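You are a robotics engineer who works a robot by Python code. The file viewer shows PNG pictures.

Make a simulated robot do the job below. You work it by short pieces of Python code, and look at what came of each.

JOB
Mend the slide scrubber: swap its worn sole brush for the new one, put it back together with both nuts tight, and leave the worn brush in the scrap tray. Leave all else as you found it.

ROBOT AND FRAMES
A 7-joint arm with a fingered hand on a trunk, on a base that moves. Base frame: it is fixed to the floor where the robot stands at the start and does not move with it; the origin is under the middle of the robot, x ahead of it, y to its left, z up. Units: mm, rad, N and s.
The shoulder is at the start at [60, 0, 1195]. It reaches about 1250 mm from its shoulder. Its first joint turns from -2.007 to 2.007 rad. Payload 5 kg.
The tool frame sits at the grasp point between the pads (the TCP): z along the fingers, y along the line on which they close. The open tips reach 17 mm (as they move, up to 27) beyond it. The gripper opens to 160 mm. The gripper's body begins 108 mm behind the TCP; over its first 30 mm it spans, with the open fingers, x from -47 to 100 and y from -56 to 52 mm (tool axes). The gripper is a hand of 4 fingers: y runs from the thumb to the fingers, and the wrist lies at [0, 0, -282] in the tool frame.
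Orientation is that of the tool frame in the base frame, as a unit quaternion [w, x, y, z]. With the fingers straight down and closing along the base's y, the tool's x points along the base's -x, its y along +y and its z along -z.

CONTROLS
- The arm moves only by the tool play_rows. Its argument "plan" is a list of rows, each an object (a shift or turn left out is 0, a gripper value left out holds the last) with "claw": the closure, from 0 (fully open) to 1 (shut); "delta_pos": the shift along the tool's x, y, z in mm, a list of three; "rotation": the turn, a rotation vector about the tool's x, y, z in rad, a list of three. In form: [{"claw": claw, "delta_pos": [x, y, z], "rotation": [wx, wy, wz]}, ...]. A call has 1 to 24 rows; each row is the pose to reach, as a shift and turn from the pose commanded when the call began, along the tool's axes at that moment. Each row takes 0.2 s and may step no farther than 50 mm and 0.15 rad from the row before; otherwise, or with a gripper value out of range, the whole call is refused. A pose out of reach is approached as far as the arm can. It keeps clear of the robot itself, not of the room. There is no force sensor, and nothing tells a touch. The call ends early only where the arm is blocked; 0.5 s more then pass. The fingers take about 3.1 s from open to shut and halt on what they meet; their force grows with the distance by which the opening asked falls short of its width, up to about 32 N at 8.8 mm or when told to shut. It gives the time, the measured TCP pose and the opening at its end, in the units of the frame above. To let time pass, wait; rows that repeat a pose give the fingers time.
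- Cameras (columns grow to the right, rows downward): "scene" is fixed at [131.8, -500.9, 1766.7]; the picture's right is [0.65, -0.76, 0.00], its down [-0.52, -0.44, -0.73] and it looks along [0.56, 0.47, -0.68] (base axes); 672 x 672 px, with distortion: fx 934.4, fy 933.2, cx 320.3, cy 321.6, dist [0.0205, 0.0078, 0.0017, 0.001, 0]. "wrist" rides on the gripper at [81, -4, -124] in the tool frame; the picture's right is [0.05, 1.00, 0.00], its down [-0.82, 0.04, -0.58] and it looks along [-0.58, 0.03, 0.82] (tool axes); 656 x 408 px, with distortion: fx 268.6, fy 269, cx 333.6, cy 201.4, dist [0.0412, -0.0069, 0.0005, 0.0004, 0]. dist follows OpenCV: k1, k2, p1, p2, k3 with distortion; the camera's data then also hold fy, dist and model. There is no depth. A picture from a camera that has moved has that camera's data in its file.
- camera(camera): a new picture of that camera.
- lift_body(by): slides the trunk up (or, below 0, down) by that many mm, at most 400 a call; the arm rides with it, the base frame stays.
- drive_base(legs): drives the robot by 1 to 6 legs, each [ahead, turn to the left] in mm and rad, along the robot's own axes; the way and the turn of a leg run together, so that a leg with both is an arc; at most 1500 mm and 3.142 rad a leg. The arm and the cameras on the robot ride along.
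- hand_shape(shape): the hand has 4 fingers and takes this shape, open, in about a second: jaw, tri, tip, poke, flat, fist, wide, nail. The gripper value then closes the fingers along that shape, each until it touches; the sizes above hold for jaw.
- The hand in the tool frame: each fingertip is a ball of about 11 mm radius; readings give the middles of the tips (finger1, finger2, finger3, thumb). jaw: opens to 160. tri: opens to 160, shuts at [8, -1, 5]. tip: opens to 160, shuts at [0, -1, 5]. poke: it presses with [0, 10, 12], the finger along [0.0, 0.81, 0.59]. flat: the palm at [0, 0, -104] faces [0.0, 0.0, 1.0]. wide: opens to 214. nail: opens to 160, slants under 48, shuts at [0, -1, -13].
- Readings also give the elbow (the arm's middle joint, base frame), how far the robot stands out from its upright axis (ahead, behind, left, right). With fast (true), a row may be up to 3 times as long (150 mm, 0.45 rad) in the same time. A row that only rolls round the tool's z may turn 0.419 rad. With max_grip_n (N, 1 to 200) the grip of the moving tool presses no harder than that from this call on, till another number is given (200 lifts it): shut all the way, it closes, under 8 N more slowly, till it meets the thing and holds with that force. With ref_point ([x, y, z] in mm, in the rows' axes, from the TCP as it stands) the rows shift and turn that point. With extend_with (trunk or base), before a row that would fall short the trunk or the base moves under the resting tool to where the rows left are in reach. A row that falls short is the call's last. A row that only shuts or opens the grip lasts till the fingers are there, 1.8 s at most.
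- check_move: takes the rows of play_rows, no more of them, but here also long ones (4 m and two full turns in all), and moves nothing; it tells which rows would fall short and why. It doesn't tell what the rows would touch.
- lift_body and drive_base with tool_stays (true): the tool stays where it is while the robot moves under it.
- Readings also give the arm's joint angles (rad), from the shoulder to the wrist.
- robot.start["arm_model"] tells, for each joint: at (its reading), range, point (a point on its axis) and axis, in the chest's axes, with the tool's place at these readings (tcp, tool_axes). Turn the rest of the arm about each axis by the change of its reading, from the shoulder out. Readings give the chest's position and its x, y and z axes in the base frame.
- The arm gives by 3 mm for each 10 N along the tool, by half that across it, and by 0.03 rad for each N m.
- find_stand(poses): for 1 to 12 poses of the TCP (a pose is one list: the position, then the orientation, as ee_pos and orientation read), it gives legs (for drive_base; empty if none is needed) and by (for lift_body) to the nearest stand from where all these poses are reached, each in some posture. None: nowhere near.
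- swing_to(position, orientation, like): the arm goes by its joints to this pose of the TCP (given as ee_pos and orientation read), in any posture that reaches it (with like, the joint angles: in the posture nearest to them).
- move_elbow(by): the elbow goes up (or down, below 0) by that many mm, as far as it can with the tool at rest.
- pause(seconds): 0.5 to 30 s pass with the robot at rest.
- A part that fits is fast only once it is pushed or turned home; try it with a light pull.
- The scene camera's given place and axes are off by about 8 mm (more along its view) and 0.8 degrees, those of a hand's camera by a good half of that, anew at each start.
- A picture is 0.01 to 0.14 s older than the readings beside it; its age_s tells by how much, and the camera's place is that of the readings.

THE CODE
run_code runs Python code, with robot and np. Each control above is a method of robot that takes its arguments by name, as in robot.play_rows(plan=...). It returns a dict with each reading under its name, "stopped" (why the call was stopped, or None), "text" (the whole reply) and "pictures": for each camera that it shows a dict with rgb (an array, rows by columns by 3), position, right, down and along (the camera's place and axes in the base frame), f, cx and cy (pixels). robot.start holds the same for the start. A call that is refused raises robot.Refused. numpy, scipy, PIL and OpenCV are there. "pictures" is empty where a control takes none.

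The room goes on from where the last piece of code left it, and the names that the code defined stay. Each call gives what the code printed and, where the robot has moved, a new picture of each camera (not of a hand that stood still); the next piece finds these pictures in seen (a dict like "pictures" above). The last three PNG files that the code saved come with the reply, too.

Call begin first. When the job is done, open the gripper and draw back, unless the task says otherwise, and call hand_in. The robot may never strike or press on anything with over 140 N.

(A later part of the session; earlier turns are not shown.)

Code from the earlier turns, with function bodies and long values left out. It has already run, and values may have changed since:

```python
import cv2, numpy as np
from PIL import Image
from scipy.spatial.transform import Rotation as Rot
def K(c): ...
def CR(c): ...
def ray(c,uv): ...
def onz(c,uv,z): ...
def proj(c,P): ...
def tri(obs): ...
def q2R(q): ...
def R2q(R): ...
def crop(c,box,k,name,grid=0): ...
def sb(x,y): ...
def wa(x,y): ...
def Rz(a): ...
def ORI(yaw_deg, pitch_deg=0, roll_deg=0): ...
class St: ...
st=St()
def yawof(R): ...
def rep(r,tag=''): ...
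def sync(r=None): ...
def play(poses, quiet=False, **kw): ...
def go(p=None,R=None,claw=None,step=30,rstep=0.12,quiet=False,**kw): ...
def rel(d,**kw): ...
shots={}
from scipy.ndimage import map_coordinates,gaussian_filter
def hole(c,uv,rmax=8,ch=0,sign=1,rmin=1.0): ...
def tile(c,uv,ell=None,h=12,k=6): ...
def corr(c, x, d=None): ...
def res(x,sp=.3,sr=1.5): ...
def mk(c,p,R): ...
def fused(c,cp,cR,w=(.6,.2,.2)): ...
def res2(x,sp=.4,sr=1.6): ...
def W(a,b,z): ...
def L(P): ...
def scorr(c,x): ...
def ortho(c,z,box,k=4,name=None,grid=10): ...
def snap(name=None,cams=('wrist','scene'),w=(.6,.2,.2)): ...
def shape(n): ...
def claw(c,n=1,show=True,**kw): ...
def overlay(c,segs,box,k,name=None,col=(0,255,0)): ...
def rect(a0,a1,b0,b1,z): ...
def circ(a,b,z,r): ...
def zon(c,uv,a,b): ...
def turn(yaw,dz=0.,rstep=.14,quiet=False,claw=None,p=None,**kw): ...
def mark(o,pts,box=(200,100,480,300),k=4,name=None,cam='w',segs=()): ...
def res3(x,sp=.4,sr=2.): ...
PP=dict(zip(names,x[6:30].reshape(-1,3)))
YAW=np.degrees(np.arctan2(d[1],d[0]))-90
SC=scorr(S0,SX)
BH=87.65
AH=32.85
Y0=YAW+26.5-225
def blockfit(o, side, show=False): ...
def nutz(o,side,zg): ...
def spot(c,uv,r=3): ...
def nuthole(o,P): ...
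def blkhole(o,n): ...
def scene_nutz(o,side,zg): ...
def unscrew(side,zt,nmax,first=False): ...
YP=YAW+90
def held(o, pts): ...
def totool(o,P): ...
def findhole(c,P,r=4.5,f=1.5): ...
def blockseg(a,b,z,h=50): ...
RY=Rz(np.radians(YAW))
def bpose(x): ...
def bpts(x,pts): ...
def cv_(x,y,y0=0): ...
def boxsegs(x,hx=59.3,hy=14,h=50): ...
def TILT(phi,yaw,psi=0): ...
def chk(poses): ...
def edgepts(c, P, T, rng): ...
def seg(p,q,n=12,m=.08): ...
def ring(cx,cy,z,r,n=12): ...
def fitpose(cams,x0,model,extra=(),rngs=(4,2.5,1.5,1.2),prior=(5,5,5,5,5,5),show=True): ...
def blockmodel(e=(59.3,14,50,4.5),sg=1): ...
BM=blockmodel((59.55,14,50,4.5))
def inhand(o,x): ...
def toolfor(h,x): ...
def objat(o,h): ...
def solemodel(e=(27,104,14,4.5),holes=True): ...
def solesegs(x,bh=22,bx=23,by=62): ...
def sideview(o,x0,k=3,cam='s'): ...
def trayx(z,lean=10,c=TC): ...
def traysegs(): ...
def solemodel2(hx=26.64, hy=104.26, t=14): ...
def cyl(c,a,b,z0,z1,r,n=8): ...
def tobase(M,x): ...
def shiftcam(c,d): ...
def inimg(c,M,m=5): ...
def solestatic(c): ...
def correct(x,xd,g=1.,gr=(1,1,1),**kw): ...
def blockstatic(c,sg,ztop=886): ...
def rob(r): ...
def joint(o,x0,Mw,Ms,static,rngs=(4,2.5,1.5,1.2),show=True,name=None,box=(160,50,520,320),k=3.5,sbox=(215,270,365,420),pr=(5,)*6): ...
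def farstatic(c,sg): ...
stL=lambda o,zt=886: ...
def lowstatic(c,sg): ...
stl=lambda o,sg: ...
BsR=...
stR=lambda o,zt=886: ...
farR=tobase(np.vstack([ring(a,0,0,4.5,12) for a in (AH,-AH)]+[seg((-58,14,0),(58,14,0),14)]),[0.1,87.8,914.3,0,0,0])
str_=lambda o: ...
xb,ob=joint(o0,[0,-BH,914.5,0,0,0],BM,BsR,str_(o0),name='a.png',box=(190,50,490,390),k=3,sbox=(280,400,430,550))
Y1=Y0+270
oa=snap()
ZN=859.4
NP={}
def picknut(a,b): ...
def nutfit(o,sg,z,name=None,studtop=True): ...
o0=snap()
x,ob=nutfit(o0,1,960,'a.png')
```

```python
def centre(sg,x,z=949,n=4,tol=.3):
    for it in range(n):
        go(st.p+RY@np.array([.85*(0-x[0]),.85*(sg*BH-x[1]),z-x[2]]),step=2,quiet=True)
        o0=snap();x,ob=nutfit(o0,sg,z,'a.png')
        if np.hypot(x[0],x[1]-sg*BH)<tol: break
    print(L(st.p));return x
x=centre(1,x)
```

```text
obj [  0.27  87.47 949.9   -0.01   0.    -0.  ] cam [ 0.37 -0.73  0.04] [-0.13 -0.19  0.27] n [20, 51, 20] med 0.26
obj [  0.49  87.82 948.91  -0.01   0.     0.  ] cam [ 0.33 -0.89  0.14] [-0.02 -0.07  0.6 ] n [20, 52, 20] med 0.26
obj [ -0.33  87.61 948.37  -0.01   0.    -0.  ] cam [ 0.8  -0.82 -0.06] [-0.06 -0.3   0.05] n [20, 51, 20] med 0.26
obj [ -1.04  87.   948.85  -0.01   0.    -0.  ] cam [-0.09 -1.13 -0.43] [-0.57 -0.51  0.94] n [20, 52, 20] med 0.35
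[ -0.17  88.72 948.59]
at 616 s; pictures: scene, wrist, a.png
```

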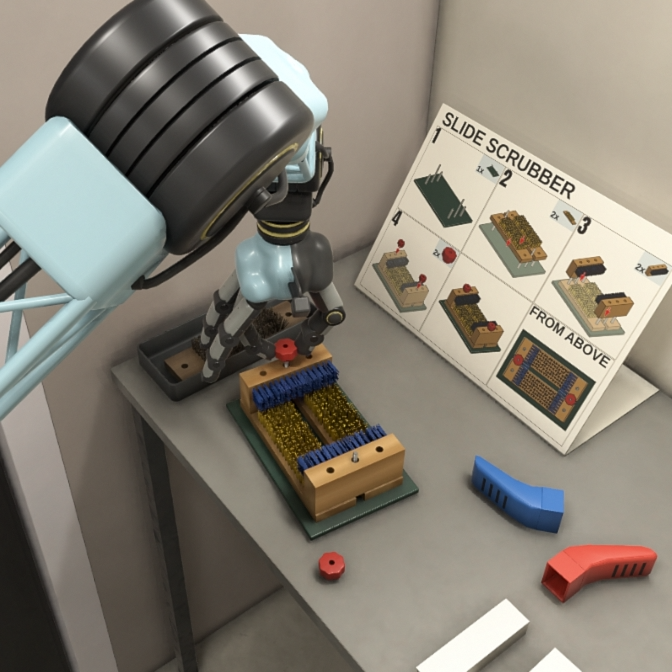

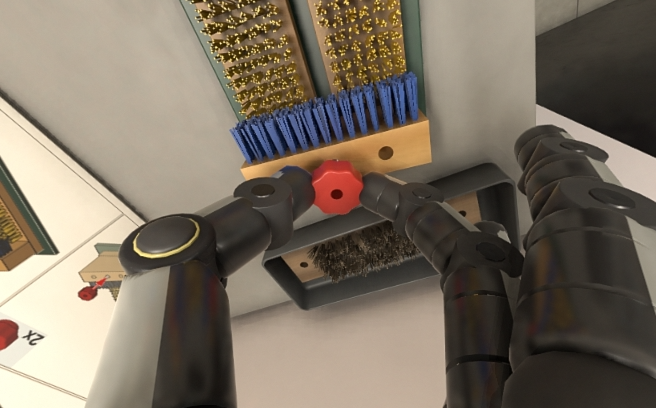

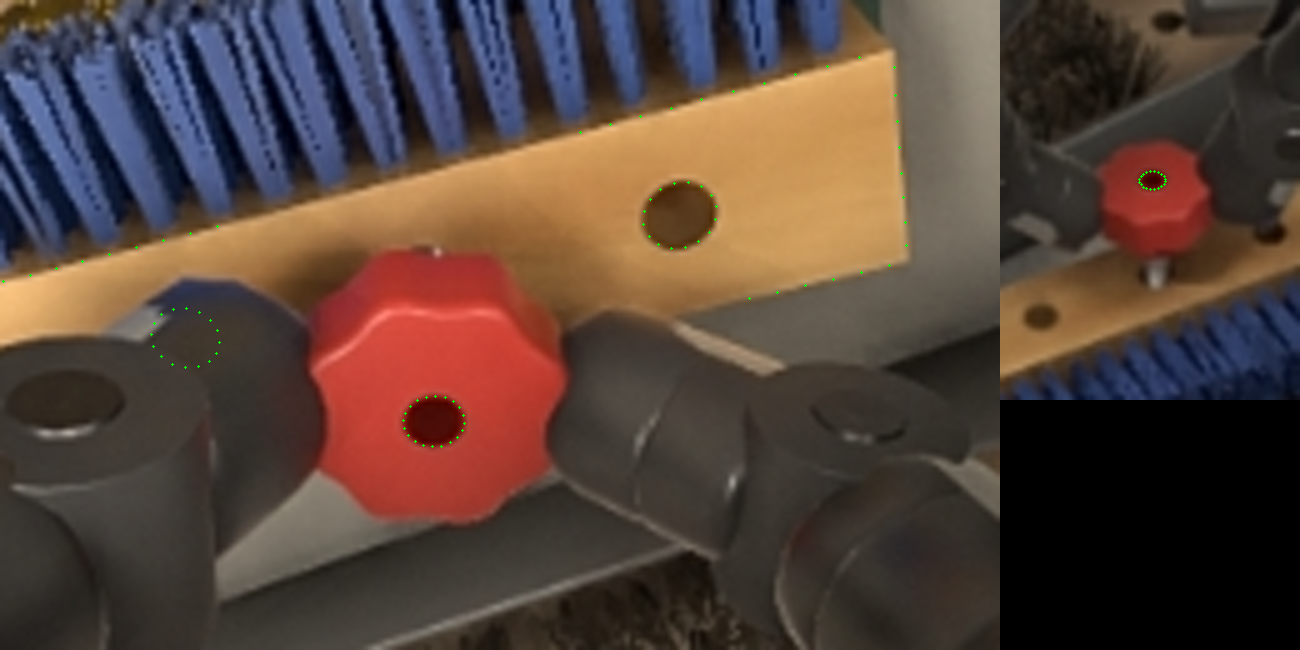

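```python
go(W(.25,88.8,948),quiet=True)
go(W(.25,88.8,943.3),step=.8);o0=snap();x,ob=nutfit(o0,1,943.7,'a.png')
```

```text
t 617.9 p [764.3  69.4 943.6] err [ 0.71 -0.65  0.3 ] rerr(mrad) [-0.8  1.8  5.1] yaw 50.2 w 24.5 
obj [ -0.09  87.37 943.46  -0.01   0.     0.  ] cam [-0.31 -1.08 -0.15] [-0.23 -0.09  0.63] n [20, 40, 20] med 0.26
at 618 s; pictures: scene, wrist, a.png
```

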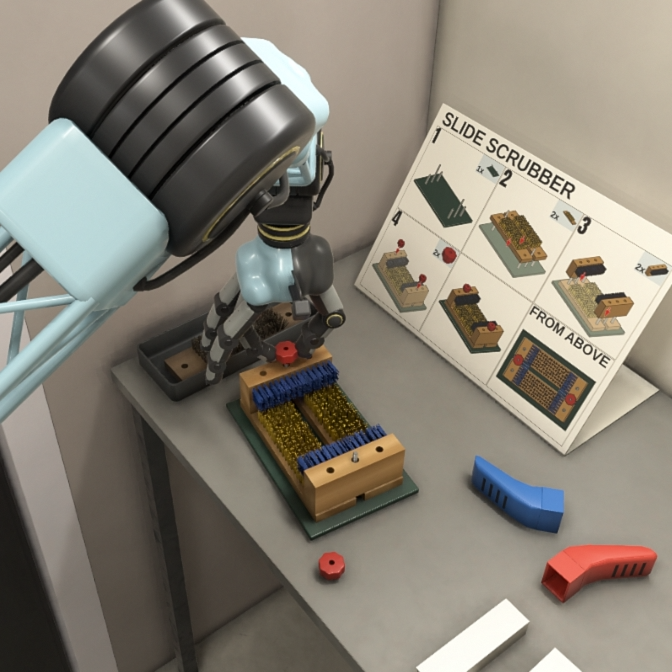

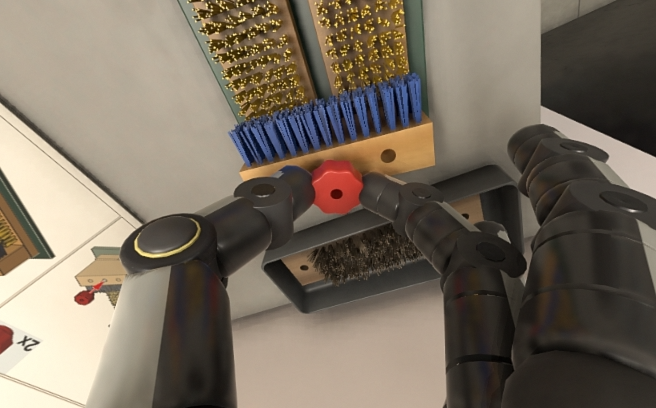

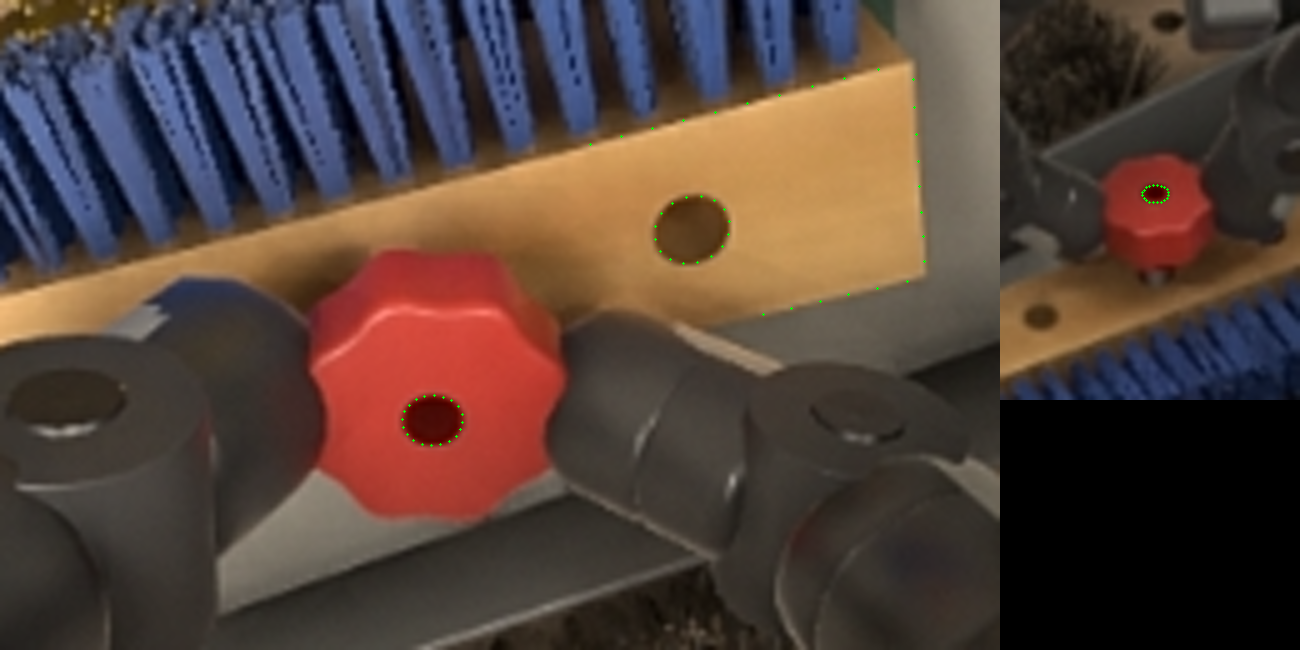

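```python
go(W(.2,88.5,938.5),step=.8,quiet=True);o0=snap();print(scene_nutz(o0,'L',938.7))
go(W(.2,88.5,935.5),step=.8);o0=snap();print(scene_nutz(o0,'L',937.3));x,ob=nutfit(o0,1,937.3,'a.png')
```

```text
(np.float64(939.1191498937932), np.float64(0.05580726632240385))
 t 620.3 p [763.6  70.5 936.1] err [0.17 0.71 0.6 ] rerr(mrad) [0.  0.  7.8] yaw 50.3 w 24.5 
(np.float64(937.1898868853741), np.float64(0.06142523677283407))
obj [  0.03  87.87 936.73  -0.01   0.    -0.  ] cam [ 0.04 -0.76  0.2 ] [ 0.05 -0.34  0.77] n [20, 40, 20] med 0.29
at 620 s; pictures: scene, wrist, a.png
```

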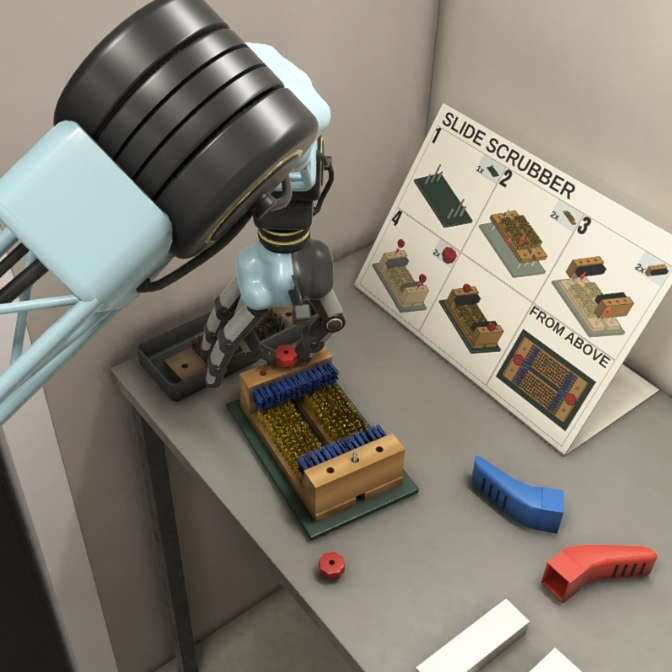

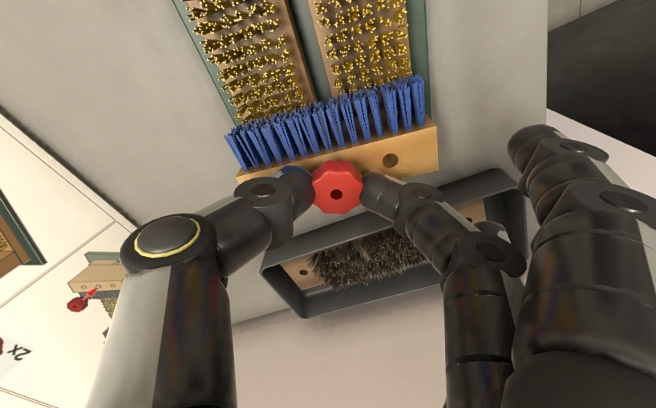

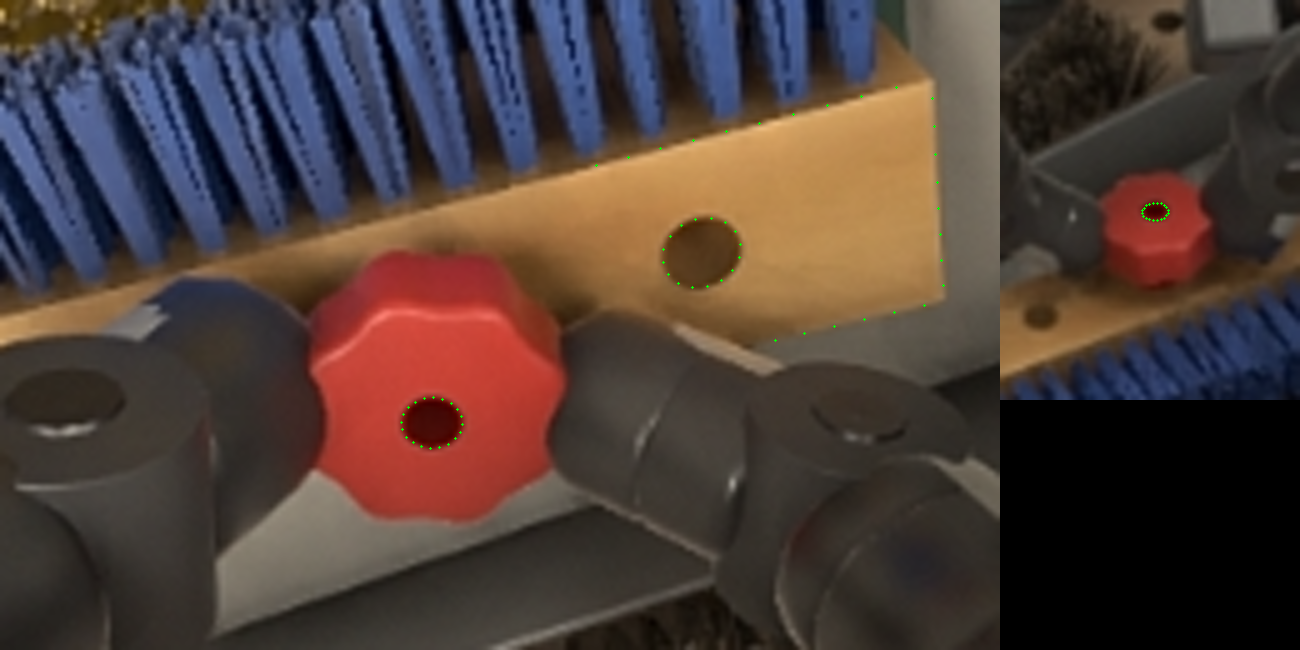

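```python
turn(Y0,p=W(.1,88.0,935.2))
oa=snap();rel([0,0,4.5],step=1.5,quiet=True);ob=snap()
print(nuthole(oa,oa['cp']),nuthole(ob,ob['cp']),blkhole(oa,'Lf'),blkhole(ob,'Lf'))
rel([0,0,-3],step=1.5,quiet=True)
claw(.72,2);turn(Y1,rstep=.41,quiet=True);oc=snap();print(scene_nutz(oc,'L',936.5))
Image.fromarray(np.vstack([mark(o,[],(220,100,460,230)) for o in (oa,ob,oc)])).save('a.png')
```

```text
t 627.8 p [762.4  70.2 936. ] err [-0.75  0.83  0.8 ] rerr(mrad) [-1.2  2.6 -1.8] yaw 139.8 w 24.4 
   q [-0.335, 0.768, -0.332, 1.676, 0.333, 0.757, 2.119] [-0.1, 21.1, 4.7] [-0.1, -23.0, 3.2]
[335.94 193.6 ] [335.48 193.3 ] [319.32 120.87] [318.18 120.94]
claw 0.720 t 630.9 w 44.3 [[30.3, 123.5, -14.4], [-0.7, 33.1, 6.5], [-29.9, 124.2, -14.6], [0.3, -35.5, 4.1]]
(np.float64(936.4766741473151), np.float64(0.0791338366926766))
at 634 s; pictures: scene, wrist, a.png
```

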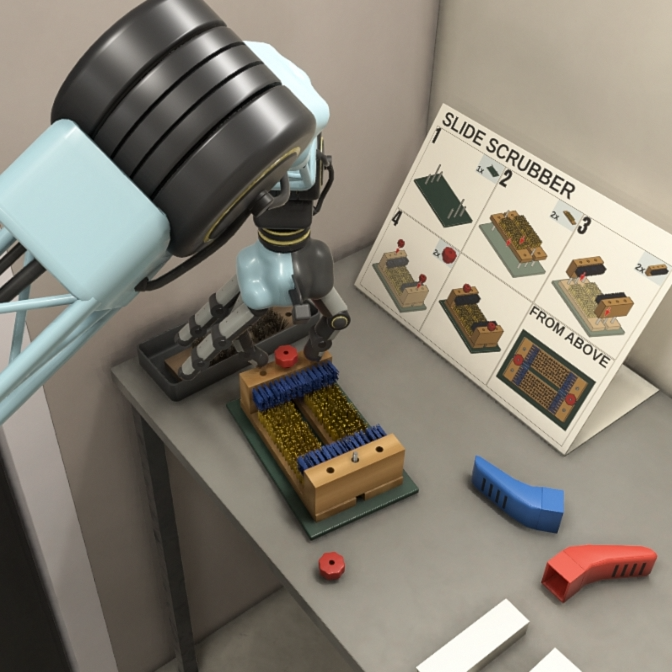

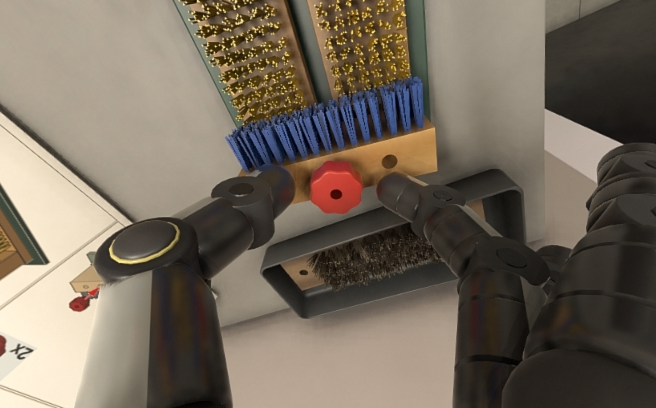

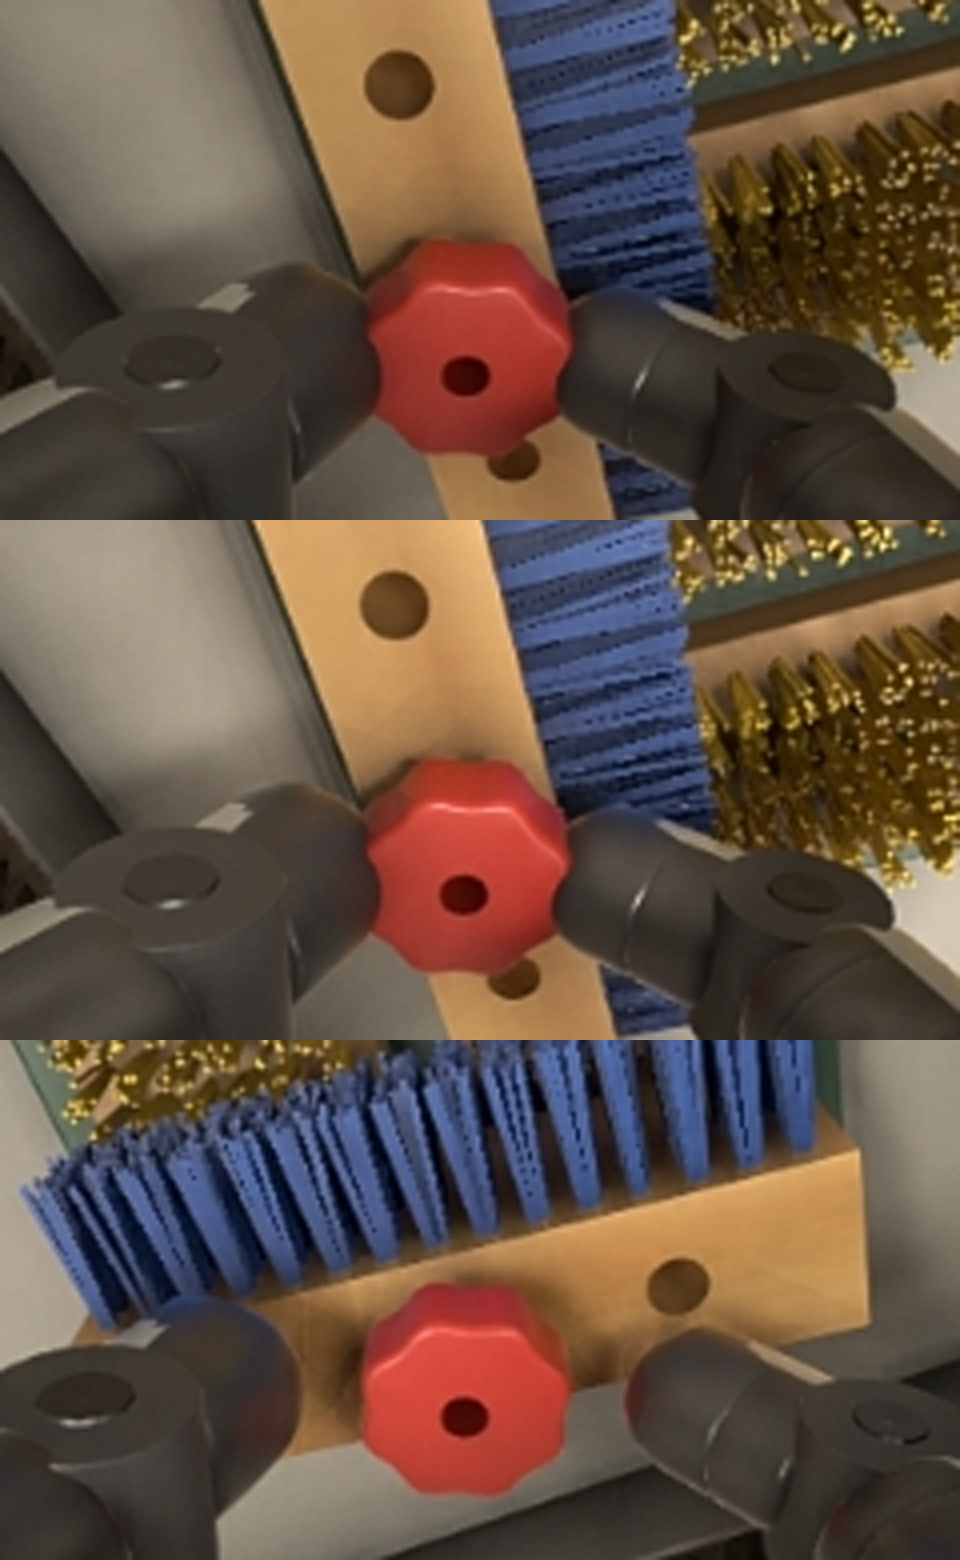

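```python
def phase(o,sg,z):
    c=o['w'];P=W(0,sg*BH,z);u=nuthole(o,P);P=onz(c,u,z)
    d=P-c['position'];t0=np.arctan2(d[1],d[0]);im=c['rgb'].astype(float);red=gaussian_filter((im[...,0]-im[...,1])/(im[...,0]+im[...,1]+20),.5)
    th=t0+np.radians(np.arange(-56,57,2.));rr=np.arange(10,18,.05);R_=[]
    for t in th:
        q=proj(c,P+np.c_[rr*np.cos(t),rr*np.sin(t),0*rr]);v=map_coordinates(red,[q[:,1],q[:,0]],order=3,prefilter=False);R_.append(rr[np.argmin(np.gradient(v))])
    A=np.c_[np.ones(len(th)),np.cos(8*th),np.sin(8*th),np.cos(th),np.sin(th)];k=np.linalg.lstsq(A,np.array(R_),rcond=None)[0]
    return round(float((np.degrees(np.arctan2(k[2],k[1]))/8-YAW+22.5)%45-22.5),1),round(float(np.hypot(k[1],k[2])),2)
print('start phase',phase(shots['gripL'],1,933.3),phase(shots['gripR'],-1,933.4),'now',phase(oc,1,936.5))
def stroke(side,zt):
    sg=1 if side=='L' else -1
    go(W(.1*(sg>0),sg*BH+.3*(sg>0),zt+.2),quiet=True);claw(1.,2,show=False)
    turn(Y0,dz=-1.,quiet=True);o=snap(cams=('wrist',));ph=phase(o,sg,zt-.75);w=st.last['width']
    claw(.72,2,show=False);turn(Y1,rstep=.41,dz=1,quiet=True);o=snap();z=scene_nutz(o,side,zt-.75)
    print('z %.2f (%.2f)'%z,'w',w,'phase',ph,phase(o,sg,z[0]));return z[0],o
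zt=936.48
for k in range(3): zt,o=stroke('L',zt)
mark(o,[],(220,100,460,230),name='a.png')
```

```text
start phase (5.0, 0.58) (6.0, 1.0) now (3.8, 0.58)
z 935.76 (0.04) w 23.3 phase (3.7, 0.48) (4.4, 0.56)
z 934.89 (0.06) w 24.5 phase (4.1, 0.51) (4.4, 0.55)
z 934.38 (0.09) w 23.3 phase (5.0, 0.56) (4.6, 0.6)
at 682 s; pictures: scene, wrist, a.png
```

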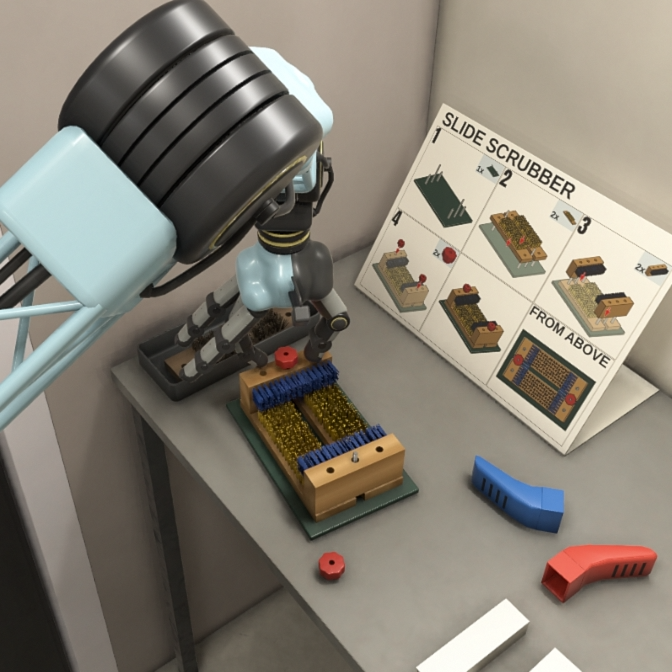

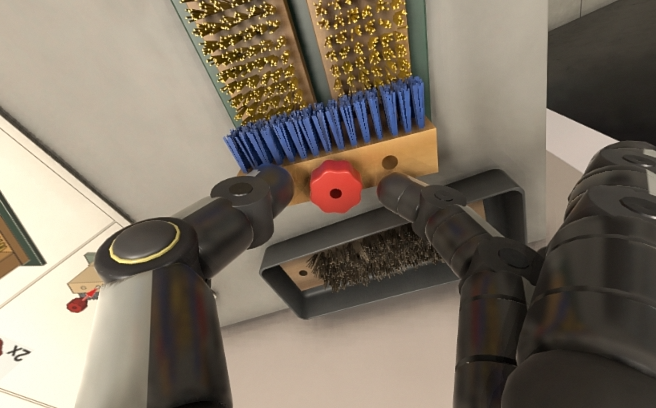

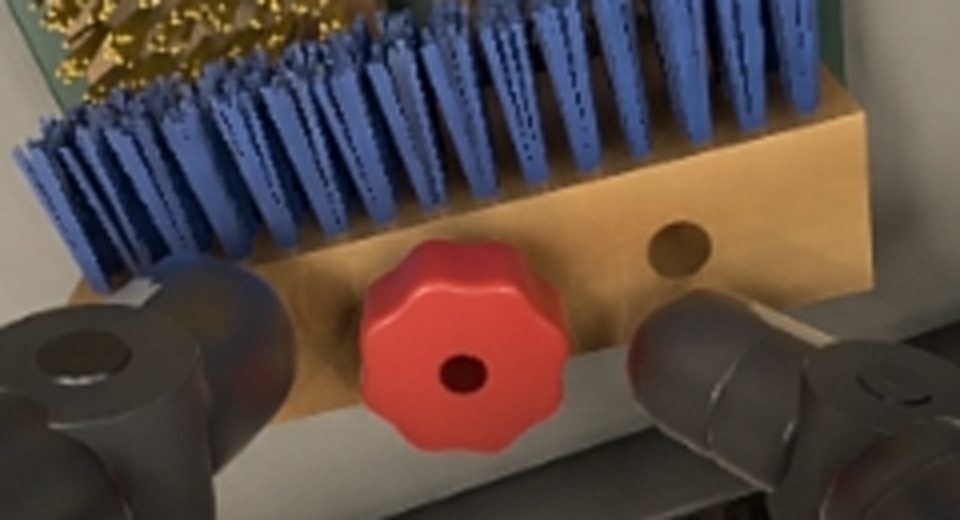

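```python
def tighten(side,zt,first=0,step=15,maxturn=270,ph0=4.5,stall=2):
    sg=1 if side=='L' else -1
    go(W(.1*(sg>0),sg*BH+.3*(sg>0),zt+.3),quiet=True);claw(1.,3,show=False)
    y0=st.yaw;done=0
    if first: turn(y0-first,dz=-first/360,quiet=True);done=first
    o=snap(cams=('wrist',));prev=phase(o,sg,zt-done/360)[0];ns=0;log=[]
    while done<maxturn:
        done+=step;r=turn(y0-done,dz=-step/360,rstep=.07,quiet=True);o=snap(cams=('wrist',))
        ph,amp=phase(o,sg,max(933.3,zt-done/360));d=-((ph-prev+step/2+22.5)%45-22.5-step/2);prev=ph
        e=Rot.from_matrix(q2R(r['orientation'])@st.R.T).as_rotvec()*1000
        print('hand',done,'nut moved %.1f'%d,'phase',ph,amp,'w',r['width'],'twist %.1f'%e[2],r['fingertips'][1],r['fingertips'][3])
        log.append(o);ns=ns+1 if d<step*.3 else 0
        if ns>=stall: return True,log
    return False,log
ok,log=tighten('L',934.25,first=180)
print(ok)
Image.fromarray(np.vstack([mark(o,[PP['Ln'],PP['Lf']],(220,100,460,230),3) for o in log[-3:]])).save('a.png')
```

```text
hand 195 nut moved 14.4 phase -8.9 0.6 w 23.6 twist 2.8 [0.4, 21.2, 5.4] [0.3, -22.8, 2.3]
hand 210 nut moved 15.6 phase 20.5 0.91 w 23.6 twist -0.9 [0.4, 21.2, 5.4] [0.3, -22.8, 2.3]
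hand 225 nut moved 20.7 phase -0.2 0.37 w 23.6 twist 5.1 [0.4, 21.2, 5.4] [0.8, -23.2, 4.8]
hand 240 nut moved 8.3 phase -8.5 0.94 w 23.5 twist 2.7 [0.4, 21.2, 5.4] [0.8, -23.2, 4.8]
hand 255 nut moved 16.5 phase 20.0 0.83 w 23.5 twist 3.1 [0.4, 21.2, 5.4] [0.8, -23.2, 4.8]
hand 270 nut moved 15.4 phase 4.6 0.52 w 23.5 twist 2.6 [0.4, 21.2, 5.4] [0.8, -23.2, 4.8]
False
at 698 s; pictures: scene, wrist, a.png
```

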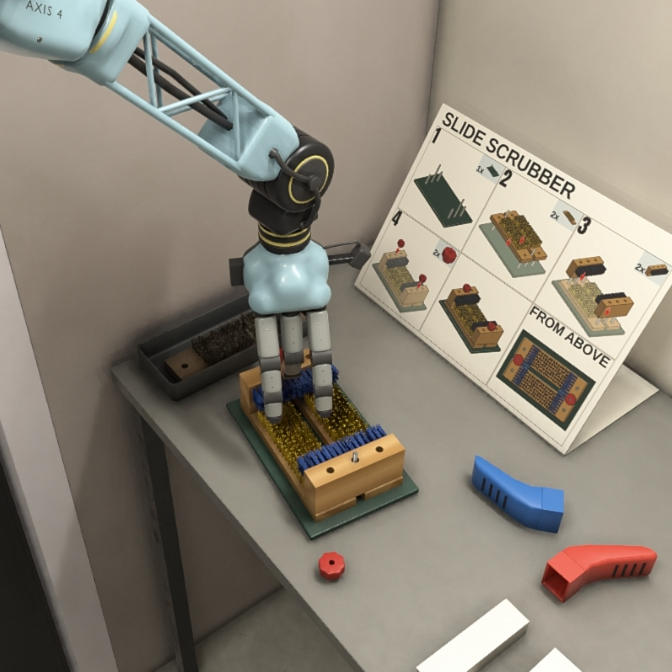

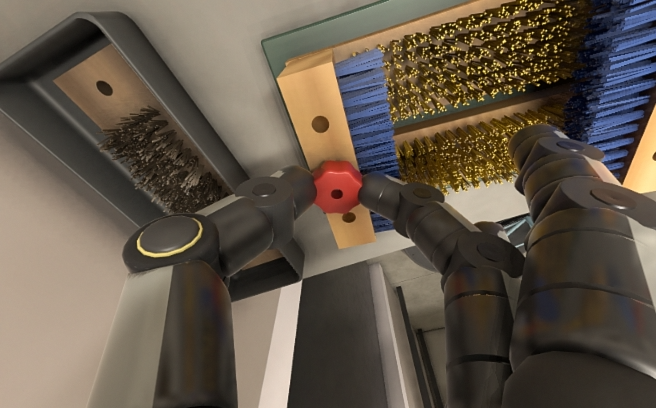

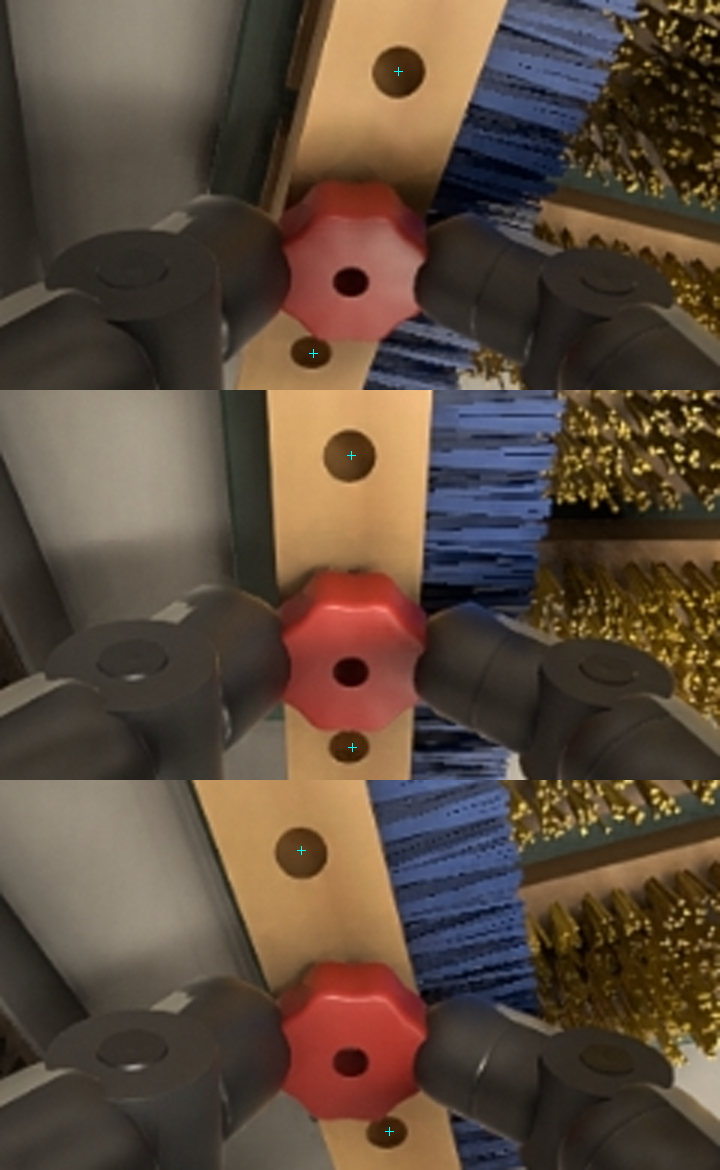

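```python
claw(.72,2,show=False);turn(Y1,rstep=.41,dz=.5,quiet=True);o=snap();print(scene_nutz(o,'L',933.5),phase(o,1,933.5))
ok,log=tighten('L',933.5,step=10,maxturn=180)
print(ok)
Image.fromarray(np.vstack([mark(o,[PP['Ln'],PP['Lf']],(220,100,460,230),3) for o in log[-3:]])).save('a.png')
```

```text
(np.float64(933.322821753839), np.float64(0.08751090505143111)) (5.0, 0.59)
hand 10 nut moved 9.6 phase -4.3 0.57 w 25.1 twist 0.2 [0.0, 21.5, 5.5] [-0.3, -23.3, 3.0]
hand 20 nut moved 10.3 phase -14.6 0.6 w 25.0 twist -3.6 [0.0, 21.5, 5.5] [-0.3, -23.3, 3.0]
hand 30 nut moved 9.9 phase 20.5 0.57 w 24.9 twist -2.9 [0.0, 21.5, 5.5] [-0.3, -23.3, 3.0]
hand 40 nut moved 10.1 phase 10.4 0.57 w 24.9 twist 2.1 [0.0, 21.5, 5.5] [-0.3, -23.3, 3.0]
hand 50 nut moved 10.0 phase 0.4 0.58 w 24.9 twist 4.4 [0.0, 21.5, 5.5] [-0.3, -23.3, 3.0]
hand 60 nut moved 9.8 phase -9.4 0.71 w 24.8 twist 4.6 [0.0, 21.5, 5.5] [-0.3, -23.3, 3.0]
hand 70 nut moved 11.3 phase -20.7 0.63 w 24.8 twist -2.5 [0.0, 21.5, 5.5] [-0.3, -23.3, 3.0]
hand 80 nut moved 9.5 phase 14.8 0.58 w 24.8 twist 4.0 [0.0, 21.5, 5.5] [-0.3, -23.3, 3.0]
hand 90 nut moved 9.6 phase 5.2 1.06 w 25.0 twist 0.1 [0.0, 21.5, 5.5] [-0.3, -23.3, 3.0]
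hand 100 nut moved 6.7 phase -1.5 0.82 w 25.0 twist 4.1 [0.0, 21.5, 5.5] [-0.3, -23.3, 3.0]
hand 110 nut moved 19.0 phase -20.5 0.44 w 25.0 twist -0.4 [0.0, 21.5, 5.5] [-0.3, -23.3, 3.0]
hand 120 nut moved 2.8 phase 21.7 0.95 w 25.0 twist 1.5 [0.0, 21.5, 5.5] [-0.3, -23.3, 3.0]
hand 130 nut moved 5.1 phase 16.6 0.44 w 24.8 twist 4.8 [0.0, 21.5, 5.5] [-0.3, -23.3, 3.0]
hand 140 nut moved 14.8 phase 1.8 0.74 w 24.8 twist 5.2 [0.0, 21.5, 5.5] [-0.3, -23.3, 3.0]
hand 150 nut moved 11.8 phase -10.0 0.48 w 24.7 twist 1.2 [0.0, 21.5, 5.5] [-0.3, -23.3, 3.0]
hand 160 nut moved 5.7 phase -15.7 0.59 w 24.6 twist 3.2 [0.0, 21.5, 5.5] [-0.3, -23.3, 3.0]
hand 170 nut moved 12.7 phase 16.6 0.68 w 24.6 twist 0.7 [0.0, 21.5, 5.5] [-0.3, -23.3, 3.0]
hand 180 nut moved 4.8 phase 11.8 0.47 w 24.6 twist 9.6 [0.0, 21.5, 5.5] [-0.3, -23.3, 3.0]
False
at 724 s; pictures: scene, wrist, a.png
```

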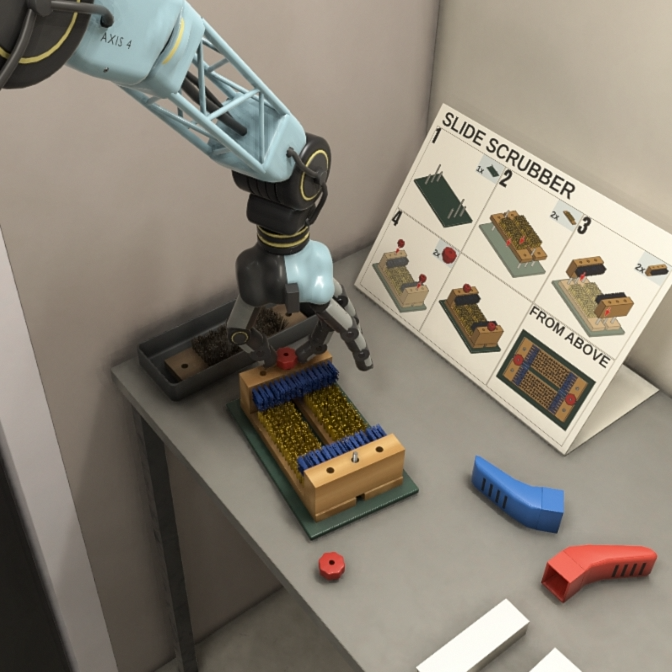

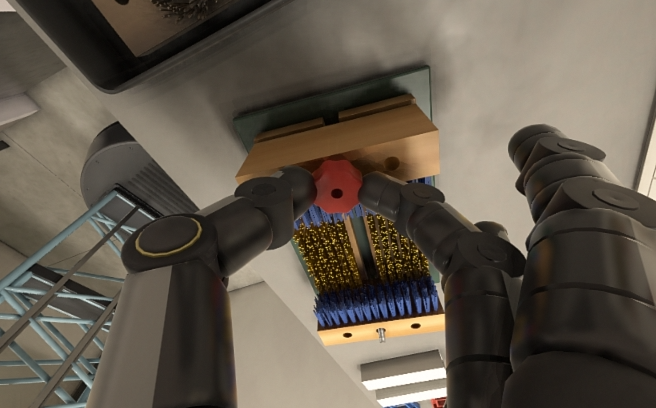

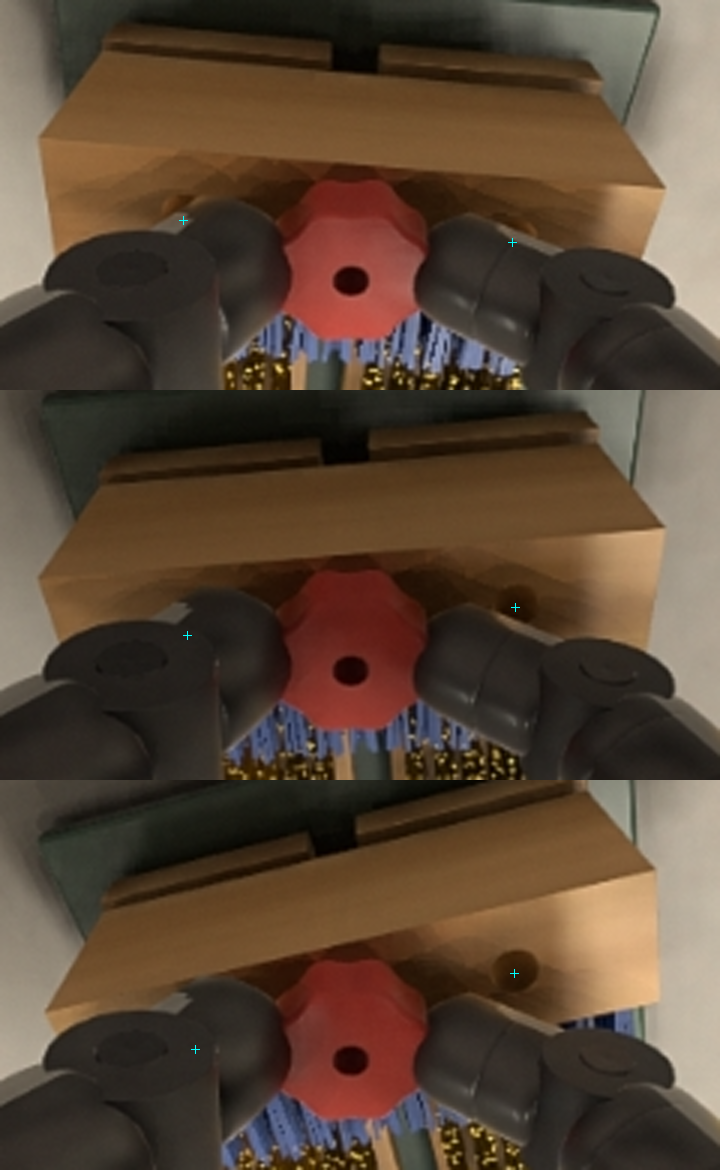

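```python
def phase(o,sg,z):
    c=o['w'];P=W(0,sg*BH,z);u=nuthole(o,P);P=onz(c,u,z)
    d=P-c['position'];t0=np.arctan2(d[1],d[0]);im=c['rgb'].astype(float)
    red=gaussian_filter(np.clip(im[...,0]-1.65*im[...,1],0,None),.4)
    th=t0+np.radians(np.arange(-52,53,2.));rr=np.arange(10.5,17,.05);R_=[]
    for t in th:
        q=proj(c,P+np.c_[rr*np.cos(t),rr*np.sin(t),0*rr]);v=map_coordinates(red,[q[:,1],q[:,0]],order=3,prefilter=False)
        j=np.argmax(v<.45*v[:30].mean());R_.append(rr[j])
    A=np.c_[np.ones(len(th)),np.cos(8*th),np.sin(8*th),np.cos(th),np.sin(th)];k=np.linalg.lstsq(A,np.array(R_),rcond=None)[0]
    return round(float((np.degrees(np.arctan2(k[2],k[1]))/8-YAW+22.5)%45-22.5),1),round(float(np.hypot(k[1],k[2])),2)
def lag(o,sg,z=933.3):
    ph,amp=phase(o,sg,z);return round((ph-(yawof(o['cR'])-Y1)-4+22.5)%45-22.5,1),amp
print([lag(o,1) for o in log])
print(scene_nutz({'s':SC},'L',933.3),scene_nutz(snap(),'L',933.2))
def creep(sg,n,step=5):
    out=[]
    for k in range(n):
        r=turn(st.yaw-step,rstep=.05,quiet=True);o=snap(cams=('wrist',));out.append(o)
        e=Rot.from_matrix(q2R(r['orientation'])@st.R.T).as_rotvec()*1000;lg=lag(o,sg)
        print('yaw %.0f'%st.yaw,'lag',lg,'phase',phase(o,sg,933.3)[0],'w',r['width'],'twist %.1f'%e[2],r['fingertips'][1],r['fingertips'][3])
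        if abs(lg[0])>12: break
    return out
log2=creep(1,6)
Image.fromarray(np.vstack([mark(o,[PP['Ln'],PP['Lf']],(220,100,460,230),3) for o in log2[-3:]])).save('a.png')
```

```text
[(np.float64(1.7), 0.55), (np.float64(1.6), 0.57), (np.float64(1.4), 0.56), (np.float64(1.7), 0.59), (np.float64(2.0), 0.55), (np.float64(1.5), 0.64), (np.float64(2.1), 0.58), (np.float64(0.4), 0.57), (np.float64(1.6), 0.7), (np.float64(2.9), 0.54), (np.float64(-3.2), 0.54), (np.float64(3.9), 1.07), (np.float64(-1.5), 0.31), (np.float64(4.1), 1.11), (np.float64(1.2), 0.54), (np.float64(3.4), 0.51), (np.float64(3.9), 0.55), (np.float64(5.0), 0.57)]
(np.float64(933.1994436850827), np.float64(0.0030968574319558684)) (np.float64(933.1249949558455), np.float64(0.03759014647721415))
yaw -135 lag (np.float64(4.2), 0.56) phase 3.2 w 24.6 twist 5.5 [0.0, 21.5, 5.5] [-0.3, -23.3, 3.0]
yaw -140 lag (np.float64(5.7), 0.55) phase -0.3 w 24.6 twist 9.1 [0.0, 21.5, 5.5] [-0.3, -23.3, 3.0]
yaw -145 lag (np.float64(5.4), 0.55) phase -5.6 w 24.6 twist 13.5 [0.0, 21.5, 5.5] [-0.3, -23.3, 3.0]
yaw -150 lag (np.float64(7.2), 0.5) phase -8.8 w 24.6 twist 4.6 [0.0, 21.5, 5.5] [-0.3, -23.3, 3.0]
yaw -155 lag (np.float64(3.3), 0.45) phase -17.7 w 24.6 twist 11.8 [0.0, 21.5, 5.5] [-0.3, -23.3, 3.0]
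yaw -160 lag (np.float64(2.4), 0.56) phase 21.4 w 24.6 twist 11.2 [0.0, 21.5, 5.5] [-0.3, -23.3, 3.0]
at 728 s; pictures: scene, wrist, a.png
```

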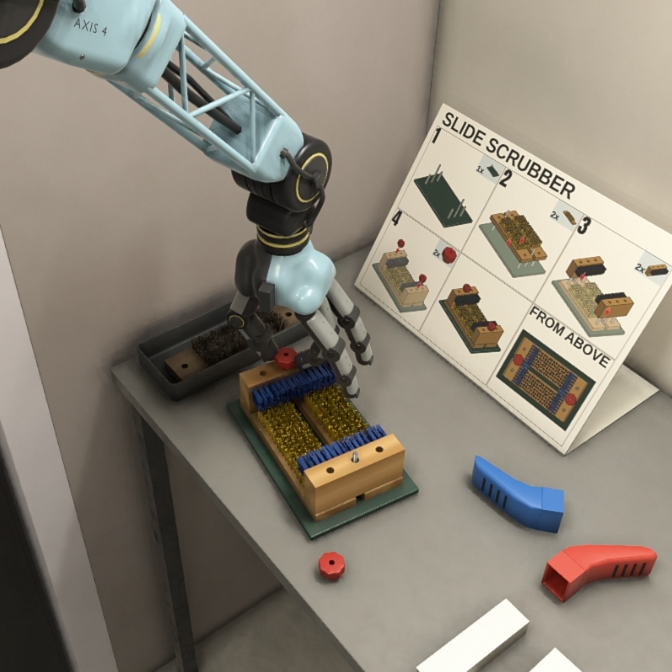

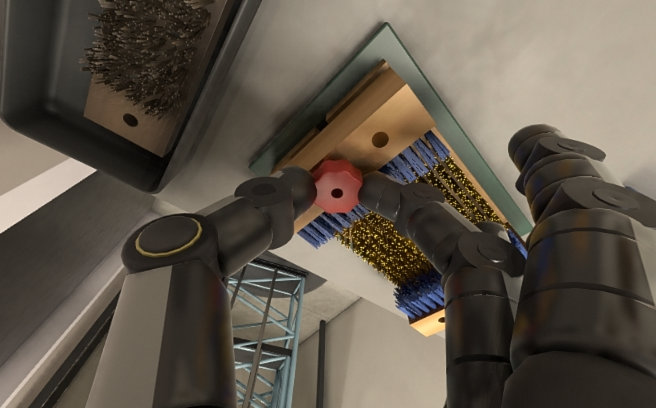

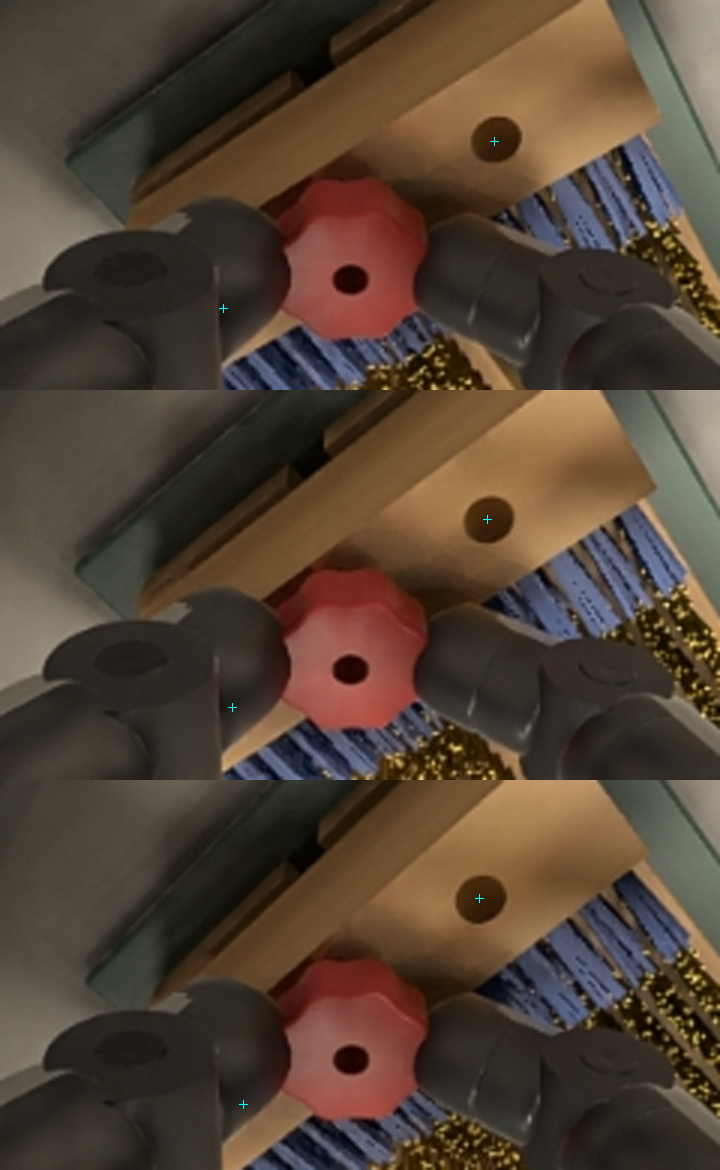

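```python
log2=creep(1,10)
Image.fromarray(np.vstack([mark(o,[PP['Ln'],PP['Lf']],(220,100,460,230),3) for o in log2[-3:]])).save('a.png')
```

```text
yaw -165 lag (np.float64(6.3), 1.05) phase 20.3 w 24.6 twist 13.3 [0.0, 21.5, 5.5] [-0.3, -23.3, 3.0]
yaw -170 lag (np.float64(9.7), 0.77) phase 18.7 w 24.6 twist 12.1 [0.0, 21.5, 5.5] [-0.3, -23.3, 3.0]
yaw -175 lag (np.float64(13.3), 0.47) phase 17.3 w 24.6 twist 15.1 [0.0, 21.5, 5.5] [-0.3, -23.3, 3.0]
at 730 s; pictures: scene, wrist, a.png
```

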